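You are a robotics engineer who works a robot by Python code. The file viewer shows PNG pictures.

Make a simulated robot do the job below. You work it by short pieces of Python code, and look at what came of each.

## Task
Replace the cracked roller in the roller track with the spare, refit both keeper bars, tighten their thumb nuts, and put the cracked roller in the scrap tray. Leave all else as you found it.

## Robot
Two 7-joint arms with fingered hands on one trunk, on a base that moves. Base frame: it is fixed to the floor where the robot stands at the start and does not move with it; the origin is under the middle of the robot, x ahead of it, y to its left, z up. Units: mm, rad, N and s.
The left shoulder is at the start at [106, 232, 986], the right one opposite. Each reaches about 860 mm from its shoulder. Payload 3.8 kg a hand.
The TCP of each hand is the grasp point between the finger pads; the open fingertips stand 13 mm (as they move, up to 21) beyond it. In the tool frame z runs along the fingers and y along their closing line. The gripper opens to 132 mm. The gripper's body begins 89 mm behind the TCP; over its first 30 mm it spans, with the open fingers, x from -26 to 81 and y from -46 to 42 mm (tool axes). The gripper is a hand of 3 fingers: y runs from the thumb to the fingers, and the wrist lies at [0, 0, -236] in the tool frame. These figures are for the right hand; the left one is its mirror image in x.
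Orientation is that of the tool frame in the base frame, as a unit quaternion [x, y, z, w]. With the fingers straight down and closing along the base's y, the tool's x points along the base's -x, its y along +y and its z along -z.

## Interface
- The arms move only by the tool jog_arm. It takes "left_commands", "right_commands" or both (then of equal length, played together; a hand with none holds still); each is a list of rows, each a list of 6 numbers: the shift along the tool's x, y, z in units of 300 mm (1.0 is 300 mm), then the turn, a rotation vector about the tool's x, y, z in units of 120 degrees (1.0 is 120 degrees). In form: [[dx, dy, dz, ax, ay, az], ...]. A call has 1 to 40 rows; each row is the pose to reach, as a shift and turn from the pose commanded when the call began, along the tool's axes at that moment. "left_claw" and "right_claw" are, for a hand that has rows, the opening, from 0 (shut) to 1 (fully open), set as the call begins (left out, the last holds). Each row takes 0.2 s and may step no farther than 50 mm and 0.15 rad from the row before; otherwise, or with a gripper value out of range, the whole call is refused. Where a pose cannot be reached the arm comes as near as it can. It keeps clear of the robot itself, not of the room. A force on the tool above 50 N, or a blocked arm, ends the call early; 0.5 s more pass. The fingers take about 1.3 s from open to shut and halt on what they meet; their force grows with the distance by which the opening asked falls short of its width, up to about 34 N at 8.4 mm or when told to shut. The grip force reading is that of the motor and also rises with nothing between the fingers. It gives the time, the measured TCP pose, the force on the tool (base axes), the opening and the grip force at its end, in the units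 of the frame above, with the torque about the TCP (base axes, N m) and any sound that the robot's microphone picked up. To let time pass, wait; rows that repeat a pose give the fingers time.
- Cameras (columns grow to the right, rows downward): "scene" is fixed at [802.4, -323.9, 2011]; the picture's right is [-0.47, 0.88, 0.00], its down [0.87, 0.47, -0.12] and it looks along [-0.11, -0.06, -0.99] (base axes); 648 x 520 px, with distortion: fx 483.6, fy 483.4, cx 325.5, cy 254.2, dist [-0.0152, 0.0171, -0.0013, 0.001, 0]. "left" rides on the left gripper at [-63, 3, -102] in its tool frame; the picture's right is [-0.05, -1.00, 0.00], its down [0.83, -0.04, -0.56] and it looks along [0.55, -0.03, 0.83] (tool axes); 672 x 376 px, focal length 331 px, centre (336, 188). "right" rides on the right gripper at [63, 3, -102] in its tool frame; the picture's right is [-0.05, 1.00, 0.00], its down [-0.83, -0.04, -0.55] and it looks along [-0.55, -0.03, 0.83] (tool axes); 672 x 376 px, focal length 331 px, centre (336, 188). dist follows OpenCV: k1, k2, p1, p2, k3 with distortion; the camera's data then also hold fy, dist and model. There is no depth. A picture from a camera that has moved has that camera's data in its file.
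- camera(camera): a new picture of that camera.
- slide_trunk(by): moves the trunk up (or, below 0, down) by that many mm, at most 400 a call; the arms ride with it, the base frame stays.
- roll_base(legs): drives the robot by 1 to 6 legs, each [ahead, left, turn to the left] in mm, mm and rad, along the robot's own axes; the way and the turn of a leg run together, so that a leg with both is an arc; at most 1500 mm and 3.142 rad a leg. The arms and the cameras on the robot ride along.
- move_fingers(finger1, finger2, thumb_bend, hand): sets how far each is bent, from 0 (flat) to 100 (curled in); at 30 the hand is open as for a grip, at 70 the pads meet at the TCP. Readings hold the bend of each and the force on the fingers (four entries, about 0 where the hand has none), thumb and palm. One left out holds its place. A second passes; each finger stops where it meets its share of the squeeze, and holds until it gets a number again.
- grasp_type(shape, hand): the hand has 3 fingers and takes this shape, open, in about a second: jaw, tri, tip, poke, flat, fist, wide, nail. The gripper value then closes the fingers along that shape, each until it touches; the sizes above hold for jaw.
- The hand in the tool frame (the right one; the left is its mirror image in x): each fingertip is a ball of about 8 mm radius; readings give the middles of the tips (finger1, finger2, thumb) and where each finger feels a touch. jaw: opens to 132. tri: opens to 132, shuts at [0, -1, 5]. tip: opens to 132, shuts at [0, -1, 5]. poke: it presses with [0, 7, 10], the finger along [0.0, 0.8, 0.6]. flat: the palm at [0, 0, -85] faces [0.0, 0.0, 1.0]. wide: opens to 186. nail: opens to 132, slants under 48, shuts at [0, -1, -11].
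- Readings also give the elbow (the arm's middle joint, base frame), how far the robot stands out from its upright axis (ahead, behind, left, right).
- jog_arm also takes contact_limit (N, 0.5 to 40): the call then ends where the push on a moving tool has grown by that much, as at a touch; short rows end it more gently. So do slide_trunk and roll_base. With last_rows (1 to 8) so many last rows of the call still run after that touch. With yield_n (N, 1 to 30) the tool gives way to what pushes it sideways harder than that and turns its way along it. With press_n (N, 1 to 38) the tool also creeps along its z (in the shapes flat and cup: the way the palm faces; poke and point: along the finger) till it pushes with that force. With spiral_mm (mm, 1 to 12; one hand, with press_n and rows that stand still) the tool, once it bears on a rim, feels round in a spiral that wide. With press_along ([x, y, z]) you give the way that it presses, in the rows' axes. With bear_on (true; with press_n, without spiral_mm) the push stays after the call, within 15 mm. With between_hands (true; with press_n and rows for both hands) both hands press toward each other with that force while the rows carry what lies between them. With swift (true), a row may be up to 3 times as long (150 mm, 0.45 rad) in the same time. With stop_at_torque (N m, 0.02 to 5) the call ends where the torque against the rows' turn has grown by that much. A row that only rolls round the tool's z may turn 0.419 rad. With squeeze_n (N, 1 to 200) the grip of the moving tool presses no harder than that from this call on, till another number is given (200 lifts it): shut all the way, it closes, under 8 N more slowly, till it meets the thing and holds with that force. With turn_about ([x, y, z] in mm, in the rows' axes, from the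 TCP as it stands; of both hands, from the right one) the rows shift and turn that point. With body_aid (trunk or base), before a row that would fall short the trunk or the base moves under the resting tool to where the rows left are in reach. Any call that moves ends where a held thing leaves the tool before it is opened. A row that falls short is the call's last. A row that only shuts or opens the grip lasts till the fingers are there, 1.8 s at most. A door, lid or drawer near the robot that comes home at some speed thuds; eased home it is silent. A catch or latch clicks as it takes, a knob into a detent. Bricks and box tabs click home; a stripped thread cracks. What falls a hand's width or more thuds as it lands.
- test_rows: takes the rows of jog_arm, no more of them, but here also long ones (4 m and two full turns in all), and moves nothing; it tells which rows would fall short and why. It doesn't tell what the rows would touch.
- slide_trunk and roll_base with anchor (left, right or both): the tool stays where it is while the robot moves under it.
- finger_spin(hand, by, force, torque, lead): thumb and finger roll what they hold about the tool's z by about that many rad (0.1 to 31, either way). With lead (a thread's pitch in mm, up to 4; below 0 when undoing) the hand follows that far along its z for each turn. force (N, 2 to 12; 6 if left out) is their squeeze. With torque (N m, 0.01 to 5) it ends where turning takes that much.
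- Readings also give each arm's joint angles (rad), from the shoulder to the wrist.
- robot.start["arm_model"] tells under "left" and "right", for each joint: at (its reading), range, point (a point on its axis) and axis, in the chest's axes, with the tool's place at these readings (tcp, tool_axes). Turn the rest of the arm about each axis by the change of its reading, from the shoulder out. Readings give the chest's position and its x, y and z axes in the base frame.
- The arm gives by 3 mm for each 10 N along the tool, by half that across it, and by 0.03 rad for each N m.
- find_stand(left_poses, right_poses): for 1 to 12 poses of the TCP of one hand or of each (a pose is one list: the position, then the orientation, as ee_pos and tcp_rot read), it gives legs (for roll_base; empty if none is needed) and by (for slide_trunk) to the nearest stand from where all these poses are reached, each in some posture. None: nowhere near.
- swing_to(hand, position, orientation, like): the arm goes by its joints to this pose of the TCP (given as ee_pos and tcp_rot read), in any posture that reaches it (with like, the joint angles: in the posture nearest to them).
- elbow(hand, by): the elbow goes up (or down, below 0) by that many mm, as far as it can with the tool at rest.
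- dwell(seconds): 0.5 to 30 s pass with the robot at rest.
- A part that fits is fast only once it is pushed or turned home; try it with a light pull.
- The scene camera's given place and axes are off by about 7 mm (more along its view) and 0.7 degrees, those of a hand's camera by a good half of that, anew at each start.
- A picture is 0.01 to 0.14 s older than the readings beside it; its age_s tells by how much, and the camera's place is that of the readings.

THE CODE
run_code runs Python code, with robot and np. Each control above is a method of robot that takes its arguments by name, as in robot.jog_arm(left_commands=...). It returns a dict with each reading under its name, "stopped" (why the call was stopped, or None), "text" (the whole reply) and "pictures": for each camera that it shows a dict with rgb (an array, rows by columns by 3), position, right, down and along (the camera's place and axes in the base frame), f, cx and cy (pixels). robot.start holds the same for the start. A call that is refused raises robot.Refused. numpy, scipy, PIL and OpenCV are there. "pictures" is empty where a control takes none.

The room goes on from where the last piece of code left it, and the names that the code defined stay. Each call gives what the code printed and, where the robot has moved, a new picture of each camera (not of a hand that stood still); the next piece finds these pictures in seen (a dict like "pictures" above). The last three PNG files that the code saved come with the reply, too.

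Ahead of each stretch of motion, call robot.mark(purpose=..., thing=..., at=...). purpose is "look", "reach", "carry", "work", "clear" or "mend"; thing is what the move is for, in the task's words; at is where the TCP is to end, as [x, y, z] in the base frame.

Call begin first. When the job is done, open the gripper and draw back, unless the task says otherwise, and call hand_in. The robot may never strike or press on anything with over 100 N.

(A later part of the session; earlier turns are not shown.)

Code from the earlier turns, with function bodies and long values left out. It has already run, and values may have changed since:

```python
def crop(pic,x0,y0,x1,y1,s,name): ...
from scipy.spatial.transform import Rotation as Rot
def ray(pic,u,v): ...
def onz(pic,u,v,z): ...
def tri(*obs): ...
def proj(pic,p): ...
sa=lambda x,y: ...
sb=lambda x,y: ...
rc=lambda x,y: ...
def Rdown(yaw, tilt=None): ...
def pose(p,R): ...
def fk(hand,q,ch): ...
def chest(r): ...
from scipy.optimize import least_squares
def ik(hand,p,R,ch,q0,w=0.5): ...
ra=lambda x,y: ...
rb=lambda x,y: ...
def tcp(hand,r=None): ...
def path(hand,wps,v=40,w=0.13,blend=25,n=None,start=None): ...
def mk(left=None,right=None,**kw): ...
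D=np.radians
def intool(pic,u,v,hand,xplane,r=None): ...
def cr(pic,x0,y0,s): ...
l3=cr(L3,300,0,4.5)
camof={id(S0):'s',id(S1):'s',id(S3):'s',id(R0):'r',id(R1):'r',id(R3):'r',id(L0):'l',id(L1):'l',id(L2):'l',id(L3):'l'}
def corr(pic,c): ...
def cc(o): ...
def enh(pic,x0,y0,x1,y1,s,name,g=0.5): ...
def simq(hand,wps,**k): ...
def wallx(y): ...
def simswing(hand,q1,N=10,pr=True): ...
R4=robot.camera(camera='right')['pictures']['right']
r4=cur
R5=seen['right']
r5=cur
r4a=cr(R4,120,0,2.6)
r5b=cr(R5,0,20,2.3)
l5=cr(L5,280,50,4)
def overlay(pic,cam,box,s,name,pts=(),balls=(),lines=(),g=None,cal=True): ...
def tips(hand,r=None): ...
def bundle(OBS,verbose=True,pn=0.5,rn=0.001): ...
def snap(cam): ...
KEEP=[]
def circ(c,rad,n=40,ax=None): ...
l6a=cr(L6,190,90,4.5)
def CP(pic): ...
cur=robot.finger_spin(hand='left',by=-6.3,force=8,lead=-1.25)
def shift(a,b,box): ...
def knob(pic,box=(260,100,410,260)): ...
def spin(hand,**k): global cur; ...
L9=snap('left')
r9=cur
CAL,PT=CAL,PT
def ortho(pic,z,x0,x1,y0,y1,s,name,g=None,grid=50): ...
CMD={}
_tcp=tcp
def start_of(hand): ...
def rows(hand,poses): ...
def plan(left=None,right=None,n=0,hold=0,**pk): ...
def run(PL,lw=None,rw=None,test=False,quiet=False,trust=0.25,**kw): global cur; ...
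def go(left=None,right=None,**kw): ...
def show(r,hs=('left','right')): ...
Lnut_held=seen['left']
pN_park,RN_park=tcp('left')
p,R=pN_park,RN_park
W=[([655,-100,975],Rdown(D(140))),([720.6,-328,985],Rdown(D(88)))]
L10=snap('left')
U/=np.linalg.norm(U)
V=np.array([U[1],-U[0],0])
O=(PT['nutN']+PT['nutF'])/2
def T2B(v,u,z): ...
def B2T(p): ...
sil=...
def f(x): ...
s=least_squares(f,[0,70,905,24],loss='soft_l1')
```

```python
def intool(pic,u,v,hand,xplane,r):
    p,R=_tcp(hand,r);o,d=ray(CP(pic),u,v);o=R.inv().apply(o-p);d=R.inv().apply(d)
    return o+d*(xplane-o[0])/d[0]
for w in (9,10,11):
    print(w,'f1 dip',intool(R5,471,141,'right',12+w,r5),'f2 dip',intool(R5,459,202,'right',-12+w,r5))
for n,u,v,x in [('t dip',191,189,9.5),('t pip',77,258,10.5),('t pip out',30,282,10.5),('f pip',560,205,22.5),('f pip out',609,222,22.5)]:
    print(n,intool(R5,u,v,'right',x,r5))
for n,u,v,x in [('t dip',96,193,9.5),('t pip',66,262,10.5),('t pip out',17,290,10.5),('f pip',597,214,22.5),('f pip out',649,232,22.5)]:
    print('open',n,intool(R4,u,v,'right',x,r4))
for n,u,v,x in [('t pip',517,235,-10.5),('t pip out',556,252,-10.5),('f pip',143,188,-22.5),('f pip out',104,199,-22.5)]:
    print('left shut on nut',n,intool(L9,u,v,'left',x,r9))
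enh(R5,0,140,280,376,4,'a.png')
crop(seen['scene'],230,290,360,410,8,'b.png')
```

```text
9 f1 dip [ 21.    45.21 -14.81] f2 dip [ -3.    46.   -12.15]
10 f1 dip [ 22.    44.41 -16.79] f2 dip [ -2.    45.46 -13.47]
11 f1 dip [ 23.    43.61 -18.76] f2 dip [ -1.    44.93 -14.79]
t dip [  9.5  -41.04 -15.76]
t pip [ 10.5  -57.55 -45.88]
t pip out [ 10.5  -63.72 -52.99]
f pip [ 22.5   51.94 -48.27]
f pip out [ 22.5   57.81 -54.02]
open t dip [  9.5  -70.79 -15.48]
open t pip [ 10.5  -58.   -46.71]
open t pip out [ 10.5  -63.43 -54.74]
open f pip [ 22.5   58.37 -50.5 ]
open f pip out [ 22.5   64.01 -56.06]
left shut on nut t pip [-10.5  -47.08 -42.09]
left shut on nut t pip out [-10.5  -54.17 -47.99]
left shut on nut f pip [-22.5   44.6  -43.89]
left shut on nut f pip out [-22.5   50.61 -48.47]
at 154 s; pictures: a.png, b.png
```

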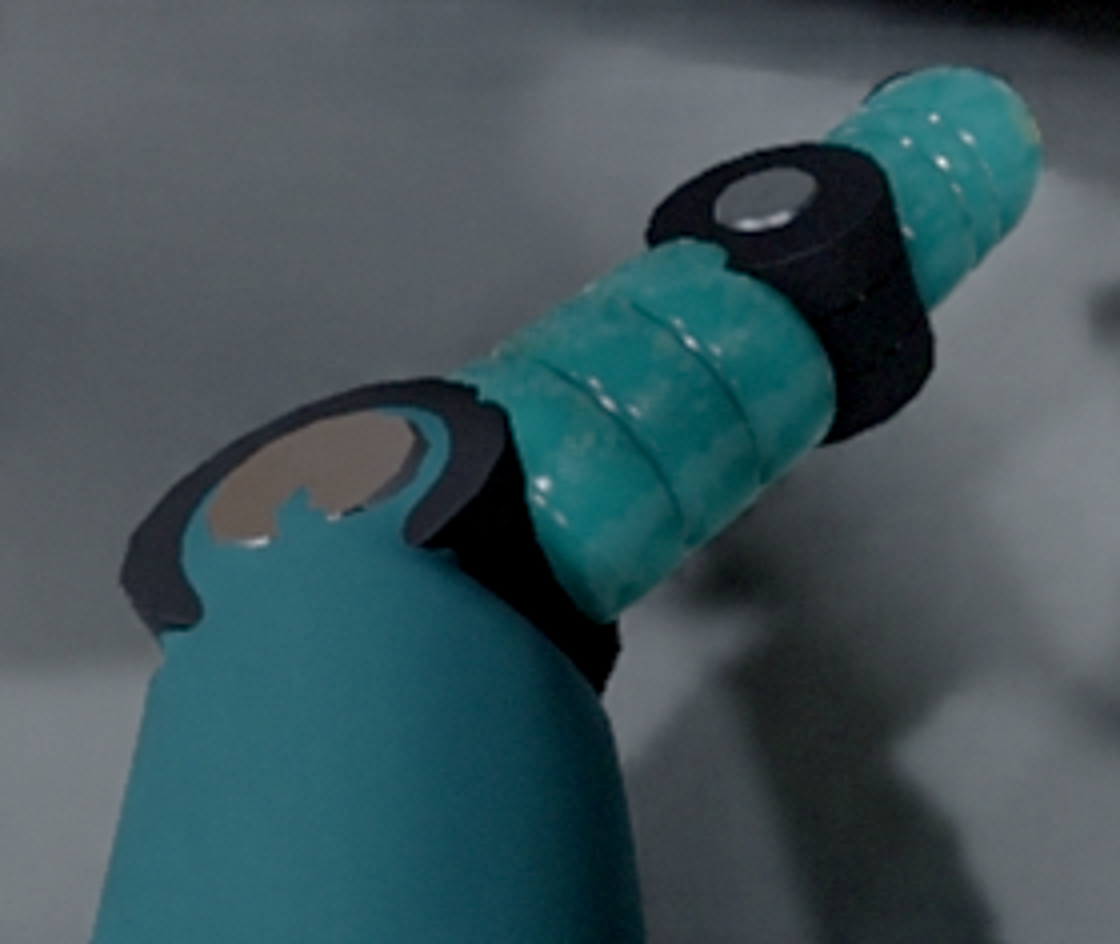

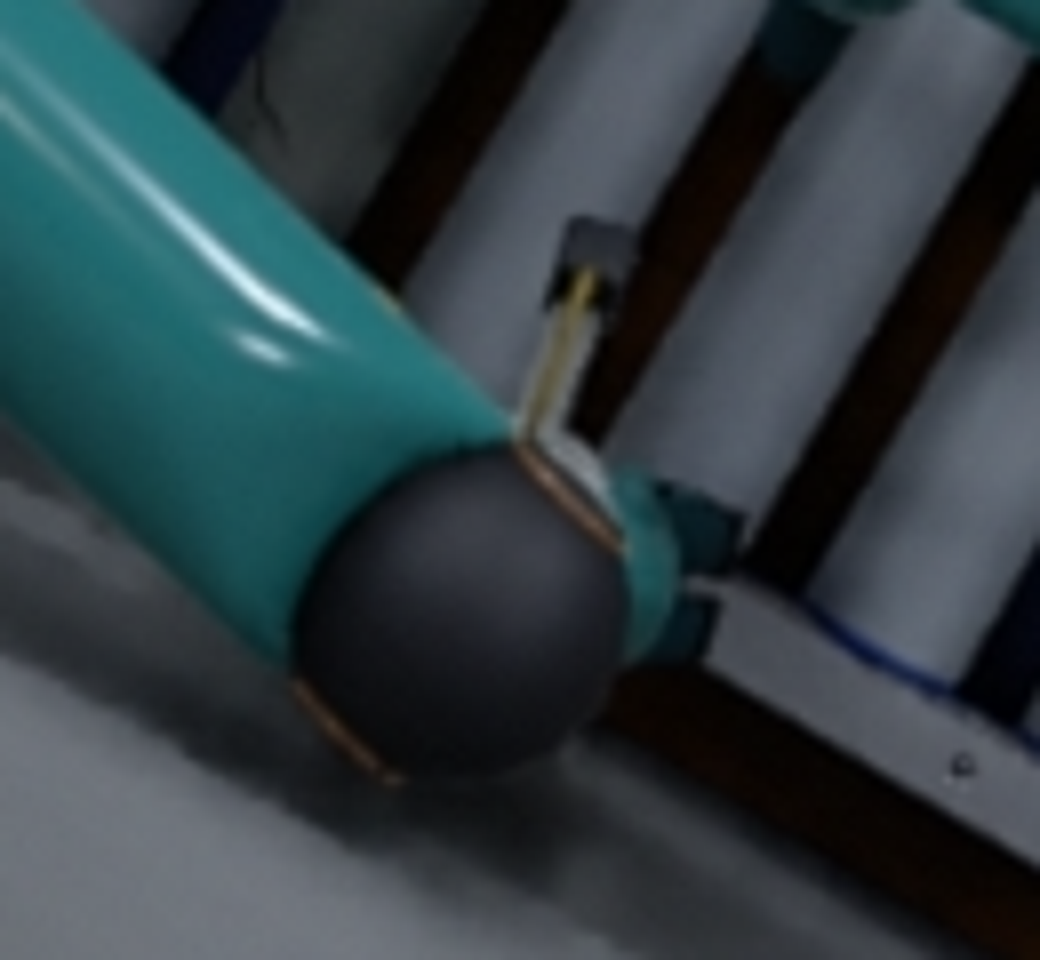

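```python
CF=PT['nutF'].copy();CN=PT['nutN'].copy()
def gpose(C,yaw,d,tilt,zt=4):
    R=Rdown(D(yaw))*Rot.from_euler('x',D(tilt));return np.array(C,float)-R.apply([0,-d,zt]),R
def fing(hand,f=None,t=None,quiet=False):
    global cur
    a={}
    if f is not None:a.update(finger1=float(f),finger2=float(f))
    if t is not None:a['thumb_bend']=float(t)
    cur=robot.move_fingers(hand=hand,**a)
    if not quiet: show(cur,[hand]);print('  bend',cur[hand+'_bend'],'tips',cur[hand+'_fingertips'])
    return cur
C=np.array([CF[0],CF[1],938.])
for y0 in (0,):
    print(robot.test_rows(right_commands=rows('right',[gpose(C,y,20,5) for y in (12,6,y0)]+[gpose(C,y,20,5) for y in np.linspace(y0,120,16)[1:]]))['text'])
robot.mark(purpose='reach',thing='far thumb nut',at=gpose(C,0,20,5)[0].tolist())
fing('right',t=44.5)
go(right=[gpose(C,0,20,5)],v=10,w=0.08,contact_limit=4)
fing('right',f=70)
print([B2T(t)-B2T(CF)*[1,1,0] for t in tips('right')])
```

```text
every row is in reach
right fingertips at the last pose, as now bent (base frame): [[880.0, -370.0, 934.0], [868.0, -350.0, 934.0], [925.0, -330.0, 940.0]]
t 155.2 stopped: None
right [ 917.1 -335.2  943. ] yaw 11.8 z [    5    -8 -1000] F [0.1, 0.16, 0.23] M [0.01, 0.04, -0.02] w 66.3 g 0.1 ff [0.1, 0.0, 0.0, 0.0, 0.0, 0.0] q [1.868, 0.476, -1.578, 1.283, -1.335, 1.356, 2.66]
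  bend [57.0, 57.0, 45.0] tips [[11.7, 28.9, 5.4], [-11.3, 29.6, 5.0], [0.0, -51.0, 3.6]]
t 156.8 stopped: stopped in row 5 (right hand): the force on the tool changed by as much as was asked; the commanded pose now lies on the row's line, as far along as the tool got
right [ 917.3 -322.4  945.9] yaw 3.9 z [   4  -60 -998] F [0.3, -0.3, 1.4] M [0.08, 0.02, -0.05] w 65.1 g 1.0 ff [2.1, 0.0, 0.0, 0.0, 0.0, 0.1] q [1.892, 0.389, -1.597, 1.175, -1.316, 1.408, 2.78]
t 158.1 stopped: None
right [ 917.2 -322.4  944.8] yaw 3.8 z [   6  -62 -998] F [-0.29, 0.12, 1.43] M [0.0, -0.01, 0.0] w 46.2 g 0.3 ff [0.6, 0.5, 0.1, 0.0, 0.0, 0.1] q [1.892, 0.389, -1.599, 1.175, -1.316, 1.408, 2.78]
  bend [68.0, 70.0, 45.0] tips [[11.5, 7.8, 8.4], [-11.7, 7.8, 6.0], [0.3, -52.5, 4.1]]
[array([-11.66,  18.62, 935.91]), array([ 11.41,  21.06, 938.35]), array([  5.39, -39.89, 943.97])]
at 158 s; pictures: scene, right
```

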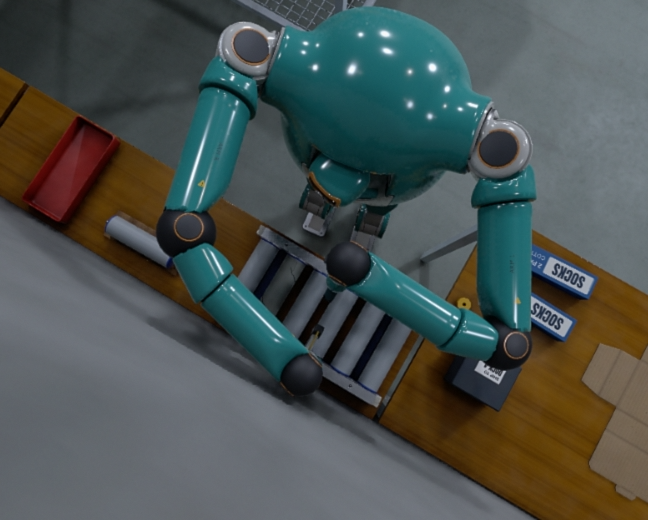

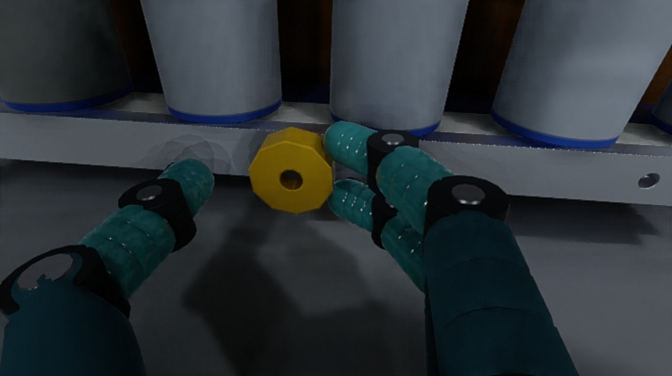

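```python
def rel(hand,C0): return np.array([B2T(t)-B2T(C0)*[1,1,0] for t in tips(hand)])
C=np.array([CF[0],CF[1],943.5])
p,R=tcp('right')
go(right=[(p+[0,1,3],R),gpose(C,0,20,5)],v=6,w=0.08,blend=2,contact_limit=4)
if not cur['stopped']:
    print(rel('right',CF))
    fing('right',f=73);print(rel('right',CF))
```

```text
t 159.0 stopped: stopped in row 3 (right hand): the held thing left the tool; the commanded pose is now the measured one
right [ 916.9 -319.1  947.3] yaw 3.7 z [   4  -64 -998] F [-1.2, 4.2, 0.1] M [0.03, 0.05, -0.04] w 42.2 g 1.8 ff [3.6, 0.0, 0.0, 0.0, 0.0, 0.0] q [1.897, 0.379, -1.597, 1.161, -1.312, 1.414, 2.782]
at 159 s; pictures: scene, right
```

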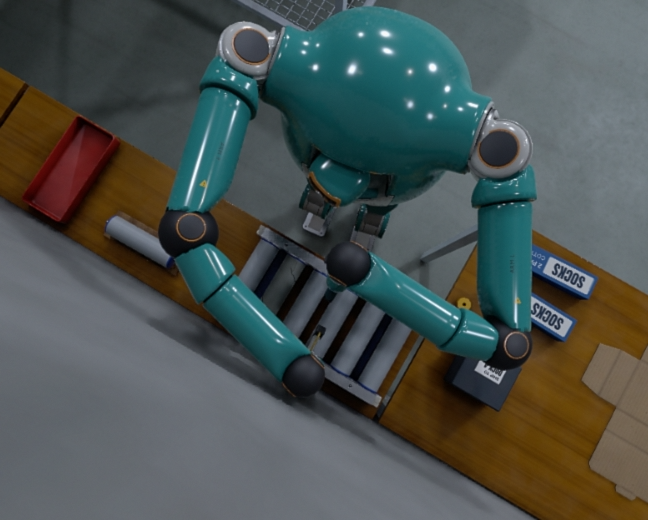

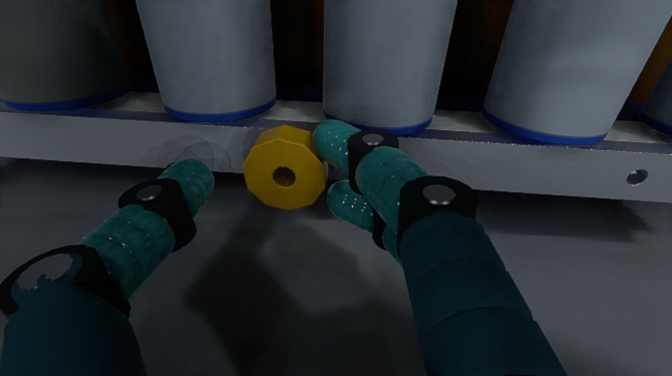

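```python
print(cur['text']);print(rel('right',CF))
Rx=seen['right'];camof[id(Rx)]='r';KEEP.append(Rx)
overlay(Rx,'r',(140,90,480,290),4,'a.png',balls=[(t,8) for t in tips('right')],g=0.6,lines=[circ(CF,16)])
```

```text
clock: 159.0
left_ee_pos: [720.4, -326.8, 984.6]
left_tcp_rot: [-0.697, 0.717, 0.0, 0.003]
left_ft_force: [-0.4, -0.1, 0.2]
left_moment: [0.0, 0.0, 0.02]
left_width: 45.3
left_gripper_force: 0.2
left_shape: tip
left_bend: [57.0, 57.0, 56.0]
left_finger forces: [0.0, 0.1, 0.0, 0.0, 0.0, 0.0]
left_fingertips: [[-11.5, 29.2, 5.4], [12.4, 29.4, 5.6], [-0.5, -30.4, 4.2]]
left_joint angles: [1.532, 0.754, -1.059, 2.217, -1.527, 1.73, 1.595]
left_elbow: [704.3, -32.9, 1173.4]
right_ee_pos: [916.9, -319.1, 947.3]
right_tcp_rot: [-0.032, 0.999, -0.032, 0.001]
right_ft_force: [-1.2, 4.2, 0.1]
right_moment: [0.03, 0.05, -0.04]
right_width: 42.2
right_gripper_force: 1.8
right_shape: fingers
right_bend: [70.0, 70.0, 45.0]
right_finger forces: [3.6, 0.0, 0.0, 0.0, 0.0, 0.0]
right_fingertips: [[11.6, 4.4, 9.7], [-11.8, 8.0, 5.4], [0.3, -52.5, 4.1]]
right_touch: [[10.3, -1.5, 10.7], -, -]
right_joint angles: [1.897, 0.379, -1.597, 1.161, -1.312, 1.414, 2.782]
right_elbow: [803.5, -575.3, 1238.6]
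right joints allow a turn about the tool's z of: [0.175, -5.76]
trunk travel left (down, up): [-472.0, 10.0]
robot x, y, heading: [422.8, -425.9, 0.146]
stands out: [554.0, 280.0, 412.0, 303.0]
chest position: [415.4, -429.0, 1175.3]
chest axes: [[0.9752, 0.1428, -0.1693], [-0.145, 0.9894, -0.0002], [0.1675, 0.0247, 0.9856]]
stopped in row 3 (right hand): the held thing left the tool; the commanded pose is now the measured one
[[-11.84  18.45 937.34]
 [ 11.08  24.56 941.4 ]
 [  4.87 -36.62 946.57]]
at 159 s; pictures: a.png
```

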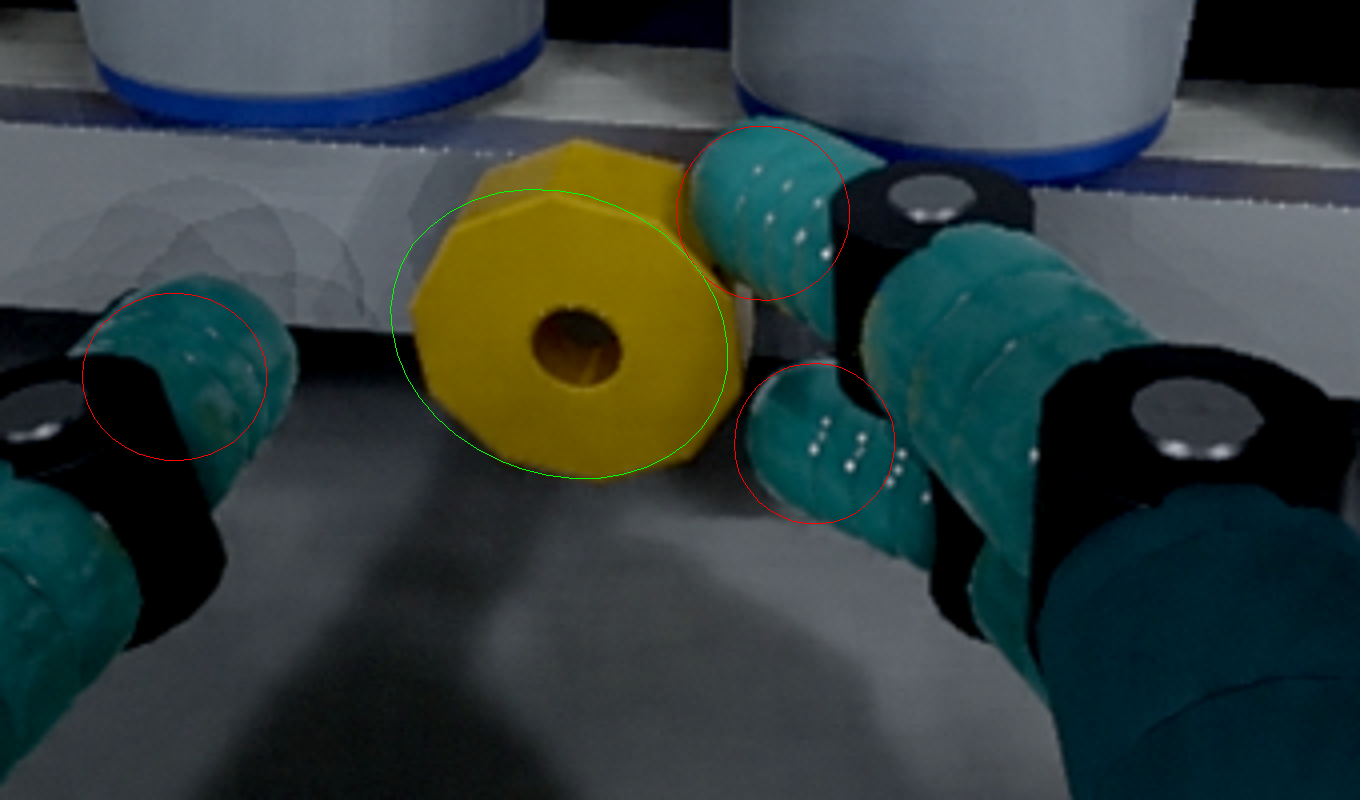

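```python
fing('right',f=67);print(rel('right',CF))
C=np.array([CF[0],CF[1],944.])
go(right=[gpose(C,0,20,5)],v=6,w=0.08,contact_limit=4)
if not cur['stopped']:
    print(rel('right',CF))
    fing('right',f=72.5);print(rel('right',CF))
```

```text
t 160.1 stopped: None
right [ 916.9 -320.5  946.1] yaw 3.6 z [   4  -66 -998] F [-0.34, 0.82, 0.22] M [0.02, -0.01, 0.01] w 49.7 g 0.1 ff [0.0, 0.0, 0.1, 0.0, 0.1, 0.0] q [1.897, 0.38, -1.599, 1.162, -1.314, 1.415, 2.78]
  bend [67.0, 67.0, 45.0] tips [[12.3, 11.6, 6.2], [-12.2, 13.3, 4.8], [0.3, -52.5, 4.1]]
[[-13.18  24.37 939.15]
 [ 11.04  28.47 940.43]
 [  4.81 -38.03 945.47]]
t 160.9 stopped: None
right [ 917.7 -314.1  947.1] yaw -0.0 z [   0  -80 -997] F [0.2, 0.1, -0.4] M [-0.01, 0.0, -0.01] w 49.9 g 0.0 ff [0.0, 0.1, 0.0, 0.0, 0.1, 0.0] q [1.902, 0.347, -1.604, 1.115, -1.304, 1.433, 2.829]
[[-11.95  31.5  939.99]
 [ 12.48  34.11 941.25]
 [  2.14 -31.8  947.21]]
t 161.7 stopped: None
right [ 917.8 -314.4  947.1] yaw 0.1 z [   2  -80 -997] F [-0.11, -0.11, -0.35] M [0.0, -0.03, -0.01] w 42.3 g 0.0 ff [0.0, 0.0, 0.0, 0.0, 0.0, 0.1] q [1.902, 0.347, -1.604, 1.117, -1.304, 1.433, 2.829]
  bend [72.0, 72.0, 45.0] tips [[11.7, 5.3, 3.2], [-11.4, 5.6, 3.0], [0.3, -52.5, 4.1]]
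[[-11.04  25.16 943.46]
 [ 12.03  26.28 943.68]
 [  2.36 -32.09 947.21]]
at 162 s; pictures: scene, right
```

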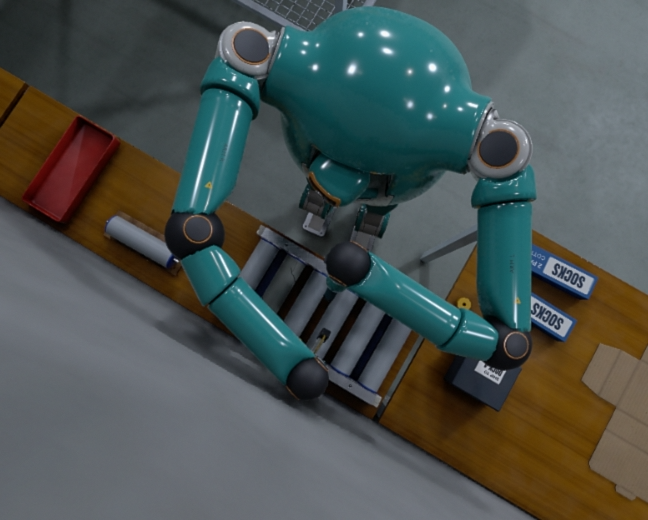

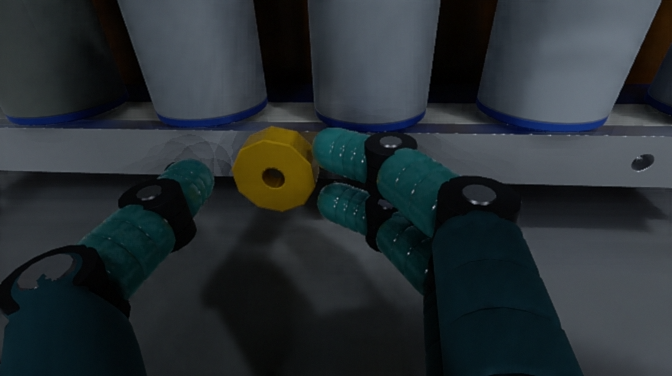

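```python
DD,TT=18.5,6.5
fing('right',f=74,t=49.5);print(rel('right',CF))
zC=937.8
go(right=[gpose([CF[0],CF[1],zC],0,DD,TT)],v=4,w=0.08,contact_limit=3,squeeze_n=20);print(rel('right',CF))
if not cur['stopped']:
    fing('right',f=82,t=57);print(rel('right',CF),cur.get('right_touch'))
    Rx=snap('right');overlay(Rx,'r',(140,90,480,290),4,'a.png',balls=[(t,7) for t in tips('right')],g=0.6,lines=[circ(CF,16)])
```

```text
t 162.6 stopped: None
right [ 917.9 -314.4  947.1] yaw 0.1 z [   2  -80 -997] F [-0.07, 0.0, -0.1] M [-0.02, -0.01, 0.0] w 31.5 g 0.4 ff [0.0, 0.2, 0.1, 0.0, 0.0, 0.0] q [1.902, 0.347, -1.604, 1.115, -1.304, 1.433, 2.829]
  bend [74.0, 74.0, 49.0] tips [[12.4, 0.6, 0.3], [-12.1, 1.6, 0.5], [0.1, -43.6, 3.9]]
[[-11.49  20.69 946.73]
 [ 12.96  22.53 946.5 ]
 [  2.35 -23.2  946.7 ]]
t 164.3 stopped: stopped in row 3 (right hand): the force on the tool changed by as much as was asked; the commanded pose now lies on the row's line, as far along as the tool got
right [ 917.2 -314.7  941.2] yaw 0.2 z [   0 -112 -994] F [-0.5, 3.4, 1.3] M [0.03, 0.02, 0.04] w 30.7 g 1.7 ff [0.8, 2.4, 0.0, 0.0, 0.0, 0.1] q [1.901, 0.318, -1.616, 1.079, -1.306, 1.454, 2.817]
[[-11.97  20.04 940.87]
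 [ 12.03  20.41 939.82]
 [  1.74 -23.51 942.2 ]]
at 164 s; pictures: scene, right
```

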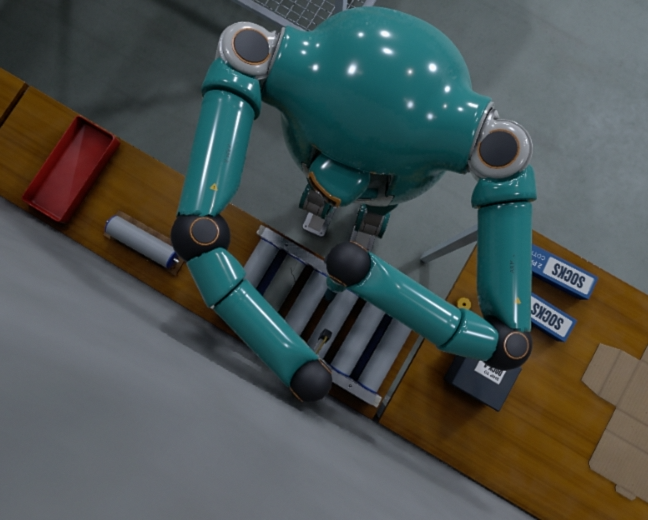

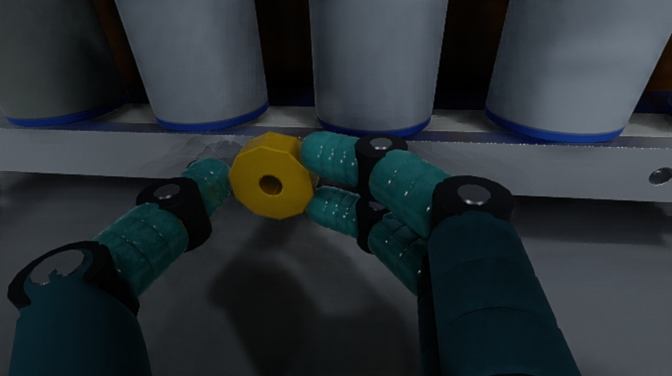

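```python
go(right=[gpose([CF[0],CF[1],937.2],0,19,6)],v=4,w=0.08,n=2,squeeze_n=20);print(rel('right',CF))
fing('right',f=80,t=57);print(rel('right',CF),cur.get('right_touch'))
Rx=snap('right');overlay(Rx,'r',(140,90,480,290),4,'a.png',balls=[(t,7) for t in tips('right')],g=0.6,lines=[circ(CF,16)])
```

```text
t 165.2 stopped: None
right [ 915.9 -316.9  939. ] yaw -0.4 z [   2  -98 -995] F [1.6, 3.0, 1.5] M [-0.03, -0.05, 0.05] w 31.5 g 1.8 ff [0.3, 3.2, 0.0, 0.0, 0.1, 0.0] q [1.897, 0.333, -1.616, 1.11, -1.311, 1.436, 2.84]
[[-13.62  18.83 938.75]
 [ 11.14  20.43 938.12]
 [  0.08 -25.77 939.39]]
t 166.1 stopped: None
right [ 915.5 -317.1  939.2] yaw -0.4 z [   2 -100 -995] F [0.89, 3.44, 1.73] M [-0.04, 0.01, -0.05] w 25.2 g 14.6 ff [9.7, 6.4, 0.1, 0.0, 13.3, 0.0] q [1.897, 0.333, -1.616, 1.108, -1.309, 1.438, 2.84]
  bend [75.0, 73.0, 53.0] tips [[12.5, -0.9, -0.9], [-12.2, 2.2, 0.7], [0.1, -38.8, 5.3]]
[[-13.87  16.63 940.16]
 [ 10.75  20.22 938.31]
 [ -0.43 -21.35 937.8 ]] [[8.3, -4.8, 3.3], [-9.9, -3.6, 2.7], [-0.8, -33.6, 3.6]]
at 166 s; pictures: scene, right, a.png
```

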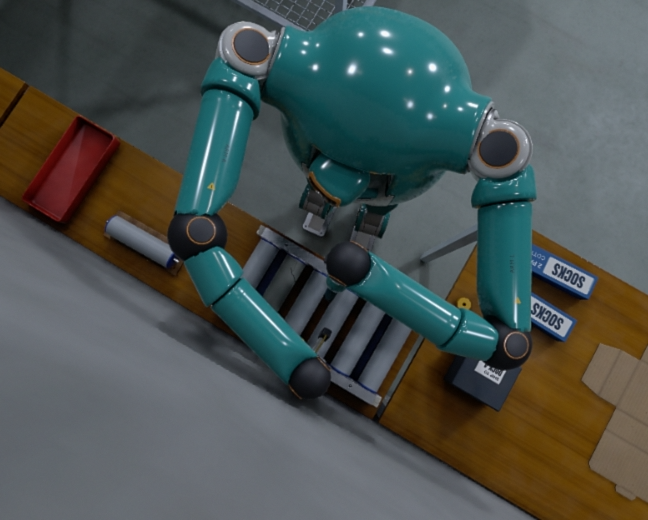

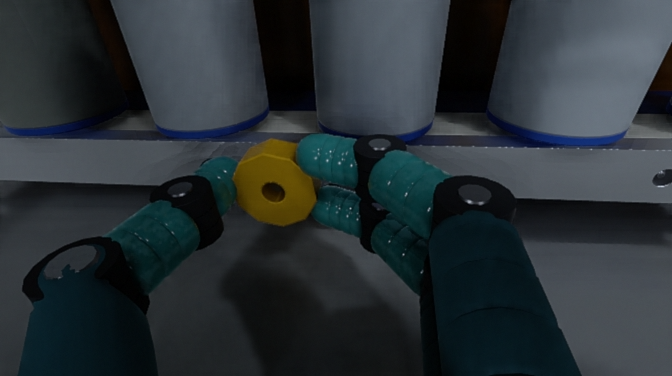

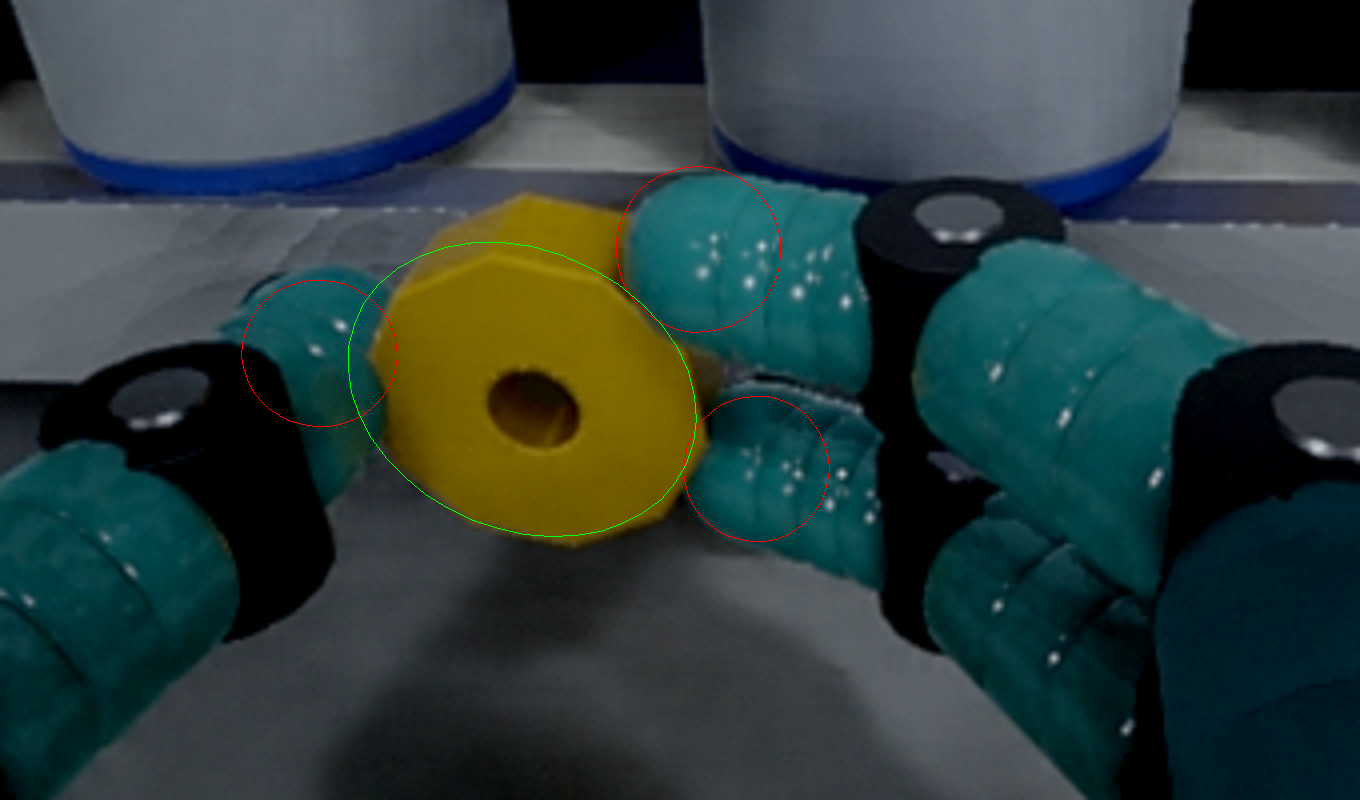

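```python
p,R=_tcp('right');CMD['right']=(p-np.array([0.9,3.4,0])*0.15,R)
DD,TT=19,6
def arc(hand,C,y0,y1,z0,z1,d,tilt,step=0.135,lead=(),tail=0):
    N=int(np.ceil(abs(D(y1-y0))/step))+1
    w=np.ones(N)
    if N>=3: w[0]=w[-1]=0.5
    s=np.cumsum(w)/w.sum()
    ps=[gpose([C[0],C[1],z0+(z1-z0)*t],y0+(y1-y0)*t,d,tilt) for t in s]
    return {hand:list(lead)+ps+[ps[-1]]*tail}
zF=937.2;turned=0
robot.mark(purpose='work',thing='far thumb nut',at=gpose([CF[0],CF[1],zF],55,DD,TT)[0].tolist())
run(arc('right',CF,0,50,zF,zF+0.2,DD,TT,step=0.1),contact_limit=8);print(rel('right',CF))
```

```text
t 168.6 stopped: None
right [ 902.5 -323.2  938.8] yaw 50.0 z [  82  -72 -994] F [1.2, -4.3, 0.8] M [-0.02, -0.06, -0.1] w 25.2 g 14.3 ff [7.5, 5.5, 0.0, 0.1, 15.8, 0.0] q [1.887, 0.417, -1.588, 1.33, -1.428, 1.384, 2.117]
[[-20.93   1.55 940.91]
 [ -7.49  20.61 937.91]
 [ 16.55 -13.   937.76]]
at 169 s; pictures: scene, right
```

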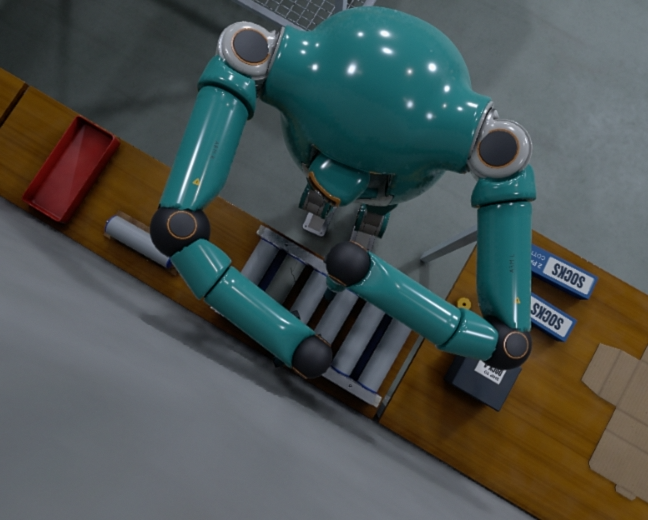

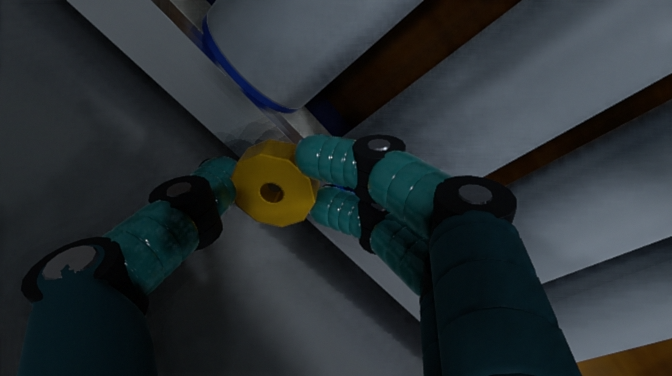

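```python
run(arc('right',CF,50,80,zF+0.2,zF+0.33,DD,TT,step=0.1),contact_limit=6);print(rel('right',CF))
if not cur['stopped']:
    Rw80=snap('right');Lw80=snap('left');rw80=cur
    run(arc('right',CF,80,112,zF+0.33,zF+0.47,DD,TT,step=0.1),contact_limit=6);print(rel('right',CF))
enh(Rw80,0,0,672,376,2,'a.png',g=0.5)
```

```text
t 170.5 stopped: None
right [ 898.8 -333.4  939.3] yaw 80.0 z [ 103  -23 -994] F [1.8, -2.7, 1.2] M [0.01, -0.07, -0.1] w 25.2 g 14.5 ff [8.4, 5.9, 0.0, 0.0, 14.9, 0.0] q [1.862, 0.489, -1.564, 1.442, -1.478, 1.344, 1.639]
[[-18.53 -10.84 941.44]
 [-16.43  12.38 938.38]
 [ 21.19  -4.7  938.12]]
t 172.3 stopped: None
right [ 901.1 -343.9  938.1] yaw 112.1 z [  98   35 -995] F [2.9, -2.6, 0.2] M [0.02, -0.09, -0.1] w 25.2 g 15.2 ff [8.8, 5.7, 0.0, 0.0, 15.2, 0.1] q [1.827, 0.559, -1.531, 1.51, -1.503, 1.309, 1.084]
[[ -9.49 -19.99 940.24]
 [-20.03   0.81 937.19]
 [ 20.92   6.28 936.87]]
at 172 s; pictures: scene, right, a.png
```

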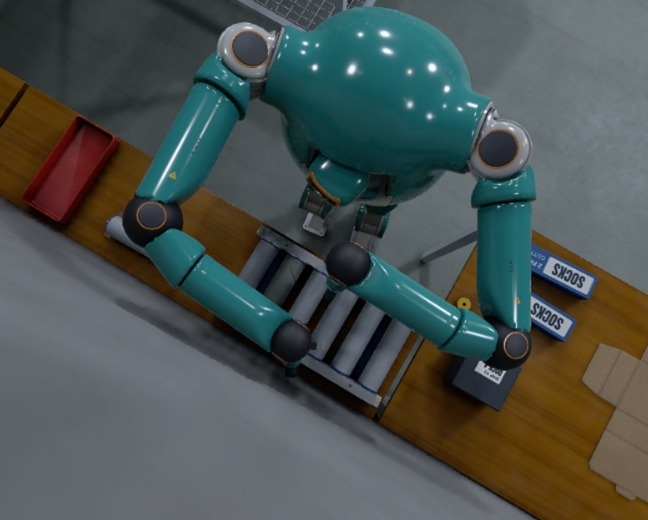

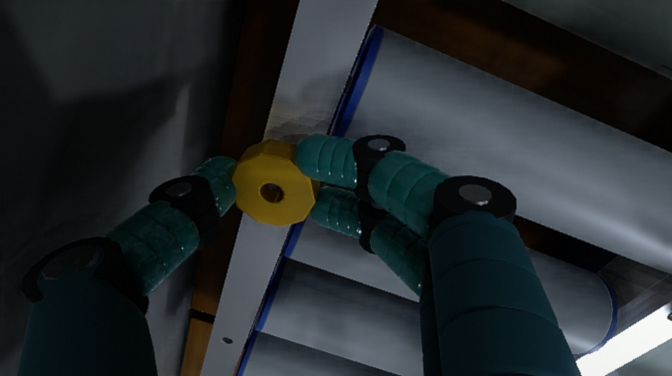

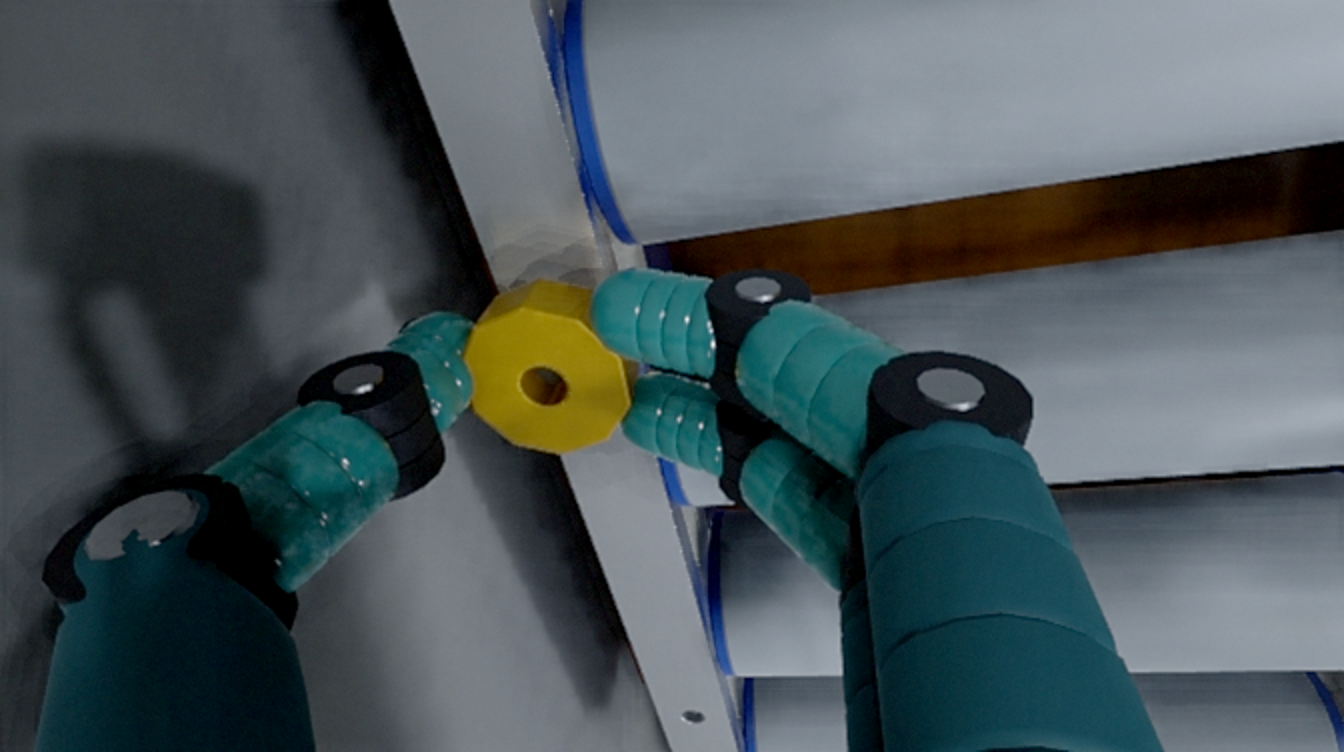

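```python
turned=112;Y0,Y1=-3,120
zof=lambda t:937.6+1.5*t/360
fing('right',f=71.5,t=48);print(rel('right',CF))
run(arc('right',CF,112,Y0,zof(turned)+0.3,zof(turned),DD,TT),contact_limit=4);print(rel('right',CF))
if not cur['stopped']:
    fing('right',f=80,t=57);print(rel('right',CF))
    run(arc('right',CF,Y0,Y1,zof(turned),zof(turned+Y1-Y0),DD,TT),contact_limit=10);print(rel('right',CF));turned+=Y1-Y0
```

```text
t 173.5 stopped: None
right [ 899.6 -341.4  938.8] yaw 112.2 z [  93   34 -995] F [0.35, -0.42, 0.73] M [0.03, 0.0, 0.03] w 35.9 g 0.9 ff [0.8, 0.0, 0.1, 0.0, 0.1, 0.0] q [1.827, 0.555, -1.529, 1.508, -1.499, 1.311, 1.082]
  bend [72.0, 71.0, 48.0] tips [[12.1, 3.2, 5.2], [-12.5, 5.8, 4.2], [0.2, -46.6, 4.5]]
[[-13.98 -19.19 933.35]
 [-26.47   2.17 934.  ]
 [ 26.34  11.88 938.92]]
t 177.2 stopped: None
right [ 918.5 -314.5  939.9] yaw -2.7 z [ -14 -104 -995] F [0.3, -0.4, 1.5] M [-0.06, -0.03, 0.0] w 37.8 g 0.3 ff [0.4, 1.0, 0.0, 0.1, 0.0, 0.1] q [1.899, 0.319, -1.616, 1.073, -1.297, 1.452, 2.859]
[[-10.12  26.62 935.57]
 [ 13.4   28.02 934.96]
 [  0.01 -25.41 940.39]]
t 178.3 stopped: None
right [ 916.5 -318.3  939.8] yaw -2.6 z [ -13 -112 -994] F [-0.27, -3.41, 1.24] M [-0.06, -0.01, -0.02] w 25.7 g 11.8 ff [4.1, 4.6, 0.1, 0.1, 14.2, 0.0] q [1.899, 0.323, -1.616, 1.077, -1.297, 1.456, 2.859]
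  bend [73.0, 73.0, 54.0] tips [[11.5, 2.4, 1.7], [-11.8, 2.0, 0.4], [-0.2, -36.7, 4.5]]
[[-11.83  18.96 937.93]
 [ 11.47  18.39 939.09]
 [ -0.66 -20.37 939.44]]
t 182.1 stopped: None
right [ 903.1 -343.9  940.5] yaw 119.9 z [  90   52 -995] F [7.5, 4.9, -1.3] M [-0.01, -0.01, -0.04] w 25.7 g 10.9 ff [3.2, 4.3, 0.1, 0.0, 15.5, 0.0] q [1.82, 0.574, -1.517, 1.518, -1.501, 1.302, 0.939]
[[ -8.   -19.91 939.05]
 [-20.77  -0.41 939.9 ]
 [ 19.66  11.21 940.1 ]]
at 182 s; pictures: scene, right
```

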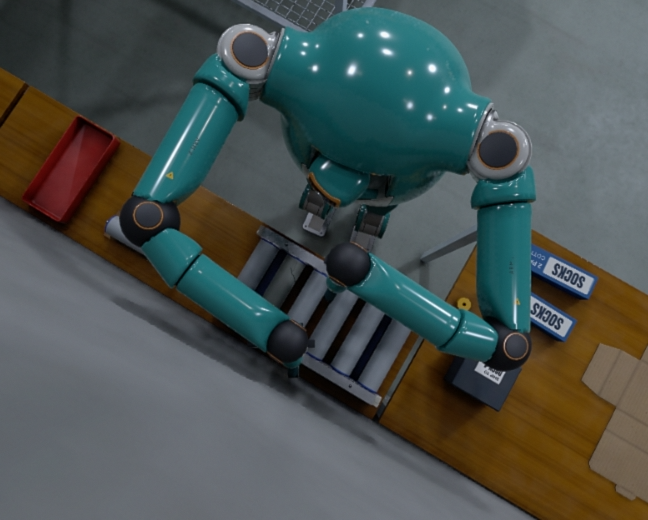

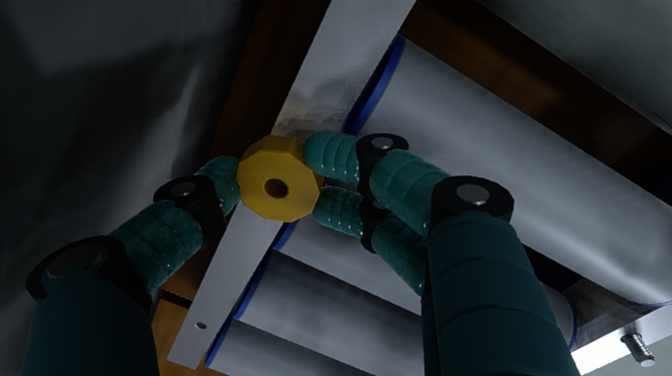

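```python
zof=lambda t:938.6+1.5*t/360
def brief(tag,hand='right'):
    print(tag,cur['clock'],cur['stopped'],np.array(cur[hand+'_ee_pos']),'F',cur[hand+'_ft_force'],'Mz',cur[hand+'_moment'][2],'ff',cur[hand+'_finger forces'][:2],cur[hand+'_finger forces'][4],'z',rel(hand,CF)[:,2].round(1),'r',np.hypot(*rel(hand,CF)[:,:2].T).round(1))
def undo_stroke(yfrom):
    global turned
    fing('right',f=72.7,t=48,quiet=True)
    run(arc('right',CF,yfrom,Y0,zof(turned)+1.0,zof(turned),DD,TT),quiet=True,trust=0.35);brief('back')
    if cur['stopped']: return False
    fing('right',f=81,t=55.5,quiet=True);brief('grip')
    run(arc('right',CF,Y0,Y1,zof(turned),zof(turned+Y1-Y0),DD,TT),quiet=True);brief('turn')
    if cur['stopped']: return False
    turned+=Y1-Y0
    return np.linalg.norm(cur['right_ft_force'])<15
for i in range(3):
    if not undo_stroke(Y1): break
print(turned)
```

```text
back 187.1 None [ 917.7 -315.8  940.7] F [-0.7, 0.8, -0.6] Mz 0.01 ff [0.0, 0.0] 0.0 z [938.5 937.3 941.4] r [25.2 27.1 27.8]
grip 188.0 None [ 917.4 -315.1  939.8] F [0.4, 0.4, 0.1] Mz 0.05 ff [6.9, 6.2] 12.3 z [940.6 941.1 939.3] r [21.8 22.7 20.3]
turn 191.9 None [ 899.4 -345.1  940.7] F [5.9, -0.4, 0.1] Mz -0.11 ff [6.4, 6.2] 14.2 z [943.1 943.  940.1] r [22.1 21.2 21.5]
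back 196.6 None [ 919.  -315.   941.3] F [-0.5, -0.5, 0.3] Mz 0.01 ff [0.0, 0.1] 0.0 z [938.3 937.9 942.2] r [27.1 27.  26.3]
grip 198.4 None [ 916.6 -315.1  940.3] F [-3.6, -0.6, 0.0] Mz -0.06 ff [5.5, 5.9] 11.8 z [941.6 940.4 940. ] r [23.5 22.6 20.7]
turn 202.2 None [ 901.9 -345.5  941.5] F [5.0, -1.0, -2.7] Mz -0.15 ff [4.9, 5.0] 13.5 z [942.6 942.3 941.3] r [20.9 21.9 23.7]
back 207.4 None [ 917.2 -315.4  942.9] F [-0.3, 0.8, -0.3] Mz 0.01 ff [0.0, 0.1] 0.1 z [939.8 939.1 943.9] r [26.8 26.5 25.9]
grip 208.4 None [ 917.6 -316.8  942.3] F [-0.2, -2.2, 0.6] Mz 0.0 ff [6.8, 9.2] 17.2 z [943.  940.9 942.7] r [22.3 22.7 20.3]
turn 212.2 None [ 901.  -342.5  943.6] F [6.3, 3.5, 0.6] Mz -0.01 ff [5.8, 8.0] 19.1 z [944.3 942.1 943.2] r [21.  22.2 22.6]
604
at 212 s; pictures: scene
```

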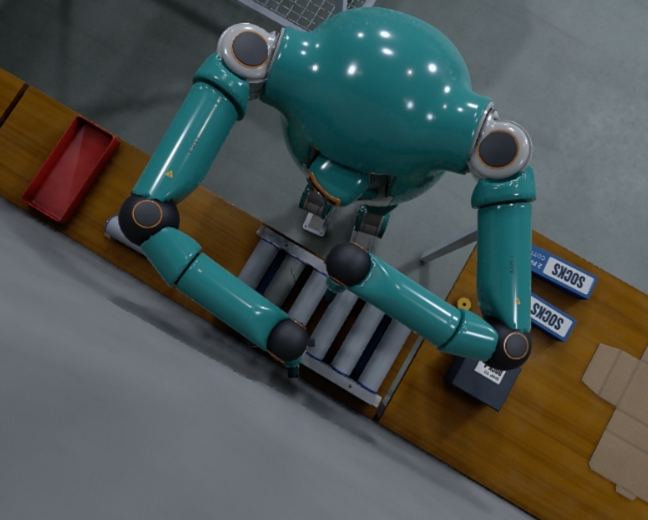

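```python
Rx=snap('right');overlay(Rx,'r',(140,90,480,290),4,'a.png',balls=[(t,7) for t in tips('right')],g=0.5,lines=[circ(CF+[0,0,2.5],16)])
CFa=CF.copy();CF=CF+[0.5,0.4,0]
zof=lambda t:938.0+1.5*t/360
for i in range(5):
    if not undo_stroke(Y1): break
print(turned)
Rx=snap('right');overlay(Rx,'r',(140,90,480,290),4,'b.png',balls=[(t,7) for t in tips('right')],g=0.5,lines=[circ(CF+[0,0,1.5*turned/360],16)])
```

```text
back 217.2 None [ 915.5 -315.9  942.8] F [-1.0, -0.5, -0.6] Mz 0.02 ff [0.0, 0.1] 0.0 z [940.  938.8 943.5] r [26.8 23.5 28.3]
grip 218.1 None [ 916.1 -315.2  942. ] F [-1.2, -2.4, 0.9] Mz -0.01 ff [6.3, 7.2] 12.9 z [943.2 942.  941.5] r [23.  21.1 20.6]
turn 222.0 None [ 901.  -345.2  942.7] F [3.1, -2.0, 0.7] Mz -0.09 ff [6.9, 6.7] 12.7 z [943.9 943.7 942.6] r [22.6 20.8 21.9]
back 227.4 None [ 918.6 -314.4  943. ] F [0.5, -0.2, -0.4] Mz 0.01 ff [0.0, 0.0] 0.1 z [940.  939.4 944. ] r [26.3 27.2 26.1]
grip 228.3 None [ 917.5 -315.5  941.8] F [-1.9, -1.0, 0.1] Mz -0.02 ff [5.4, 5.5] 12.5 z [942.7 941.7 940.8] r [22.1 22.4 22. ]
turn 232.1 None [ 900.5 -344.7  942.2] F [2.7, 1.1, -0.4] Mz -0.04 ff [4.8, 6.0] 13.2 z [943.2 942.1 941.3] r [22.5 22.4 21.8]
back 237.0 None [ 918.7 -314.6  941.4] F [-0.1, -0.2, 0.1] Mz 0.01 ff [0.0, 0.1] 0.1 z [938.1 937.8 941.9] r [27.3 27.6 26. ]
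grip 238.0 None [ 918.1 -318.1  941.7] F [-0.3, -3.5, 0.6] Mz 0.02 ff [6.7, 6.6] 17.2 z [941.5 941.8 941.7] r [20.4 20.3 23.3]
turn 241.7 None [ 902.2 -343.1  941.7] F [4.9, 4.1, -2.7] Mz -0.05 ff [5.8, 6.8] 18.3 z [941.6 941.4 940.9] r [21.2 21.6 21.2]
back 246.6 None [ 918.6 -315.4  944.5] F [0.6, 0.3, 0.1] Mz 0.0 ff [0.0, 0.0] 0.0 z [940.9 940.  943.4] r [25.5 27.4 26.9]
grip 247.5 None [ 916.6 -317.1  943.2] F [-1.5, -3.6, -0.1] Mz 0.02 ff [6.1, 7.4] 17.2 z [944.5 943.9 943.2] r [22.4 19.9 23.6]
turn 251.2 None [ 903.1 -344.   945.6] F [4.4, 1.0, 0.2] Mz -0.06 ff [7.1, 7.2] 18.0 z [944.6 946.3 945.3] r [22.2 19.  22.7]
back 256.0 None [ 916.8 -316.6  943.4] F [0.1, -0.1, 0.1] Mz 0.0 ff [0.0, 0.0] 0.0 z [940.  940.3 944. ] r [26.1 24.5 28. ]
grip 257.1 None [ 916.7 -317.1  943.9] F [0.0, -2.4, -0.2] Mz 0.03 ff [5.9, 9.2] 16.9 z [944.1 942.8 942.6] r [21.  20.9 20.8]
turn 260.9 None [ 902.1 -343.   945. ] F [4.6, 0.5, -1.3] Mz -0.03 ff [5.9, 8.5] 17.8 z [945.2 943.9 943.5] r [20.1 21.1 21.2]
1219
at 261 s; pictures: scene, a.png, b.png
```

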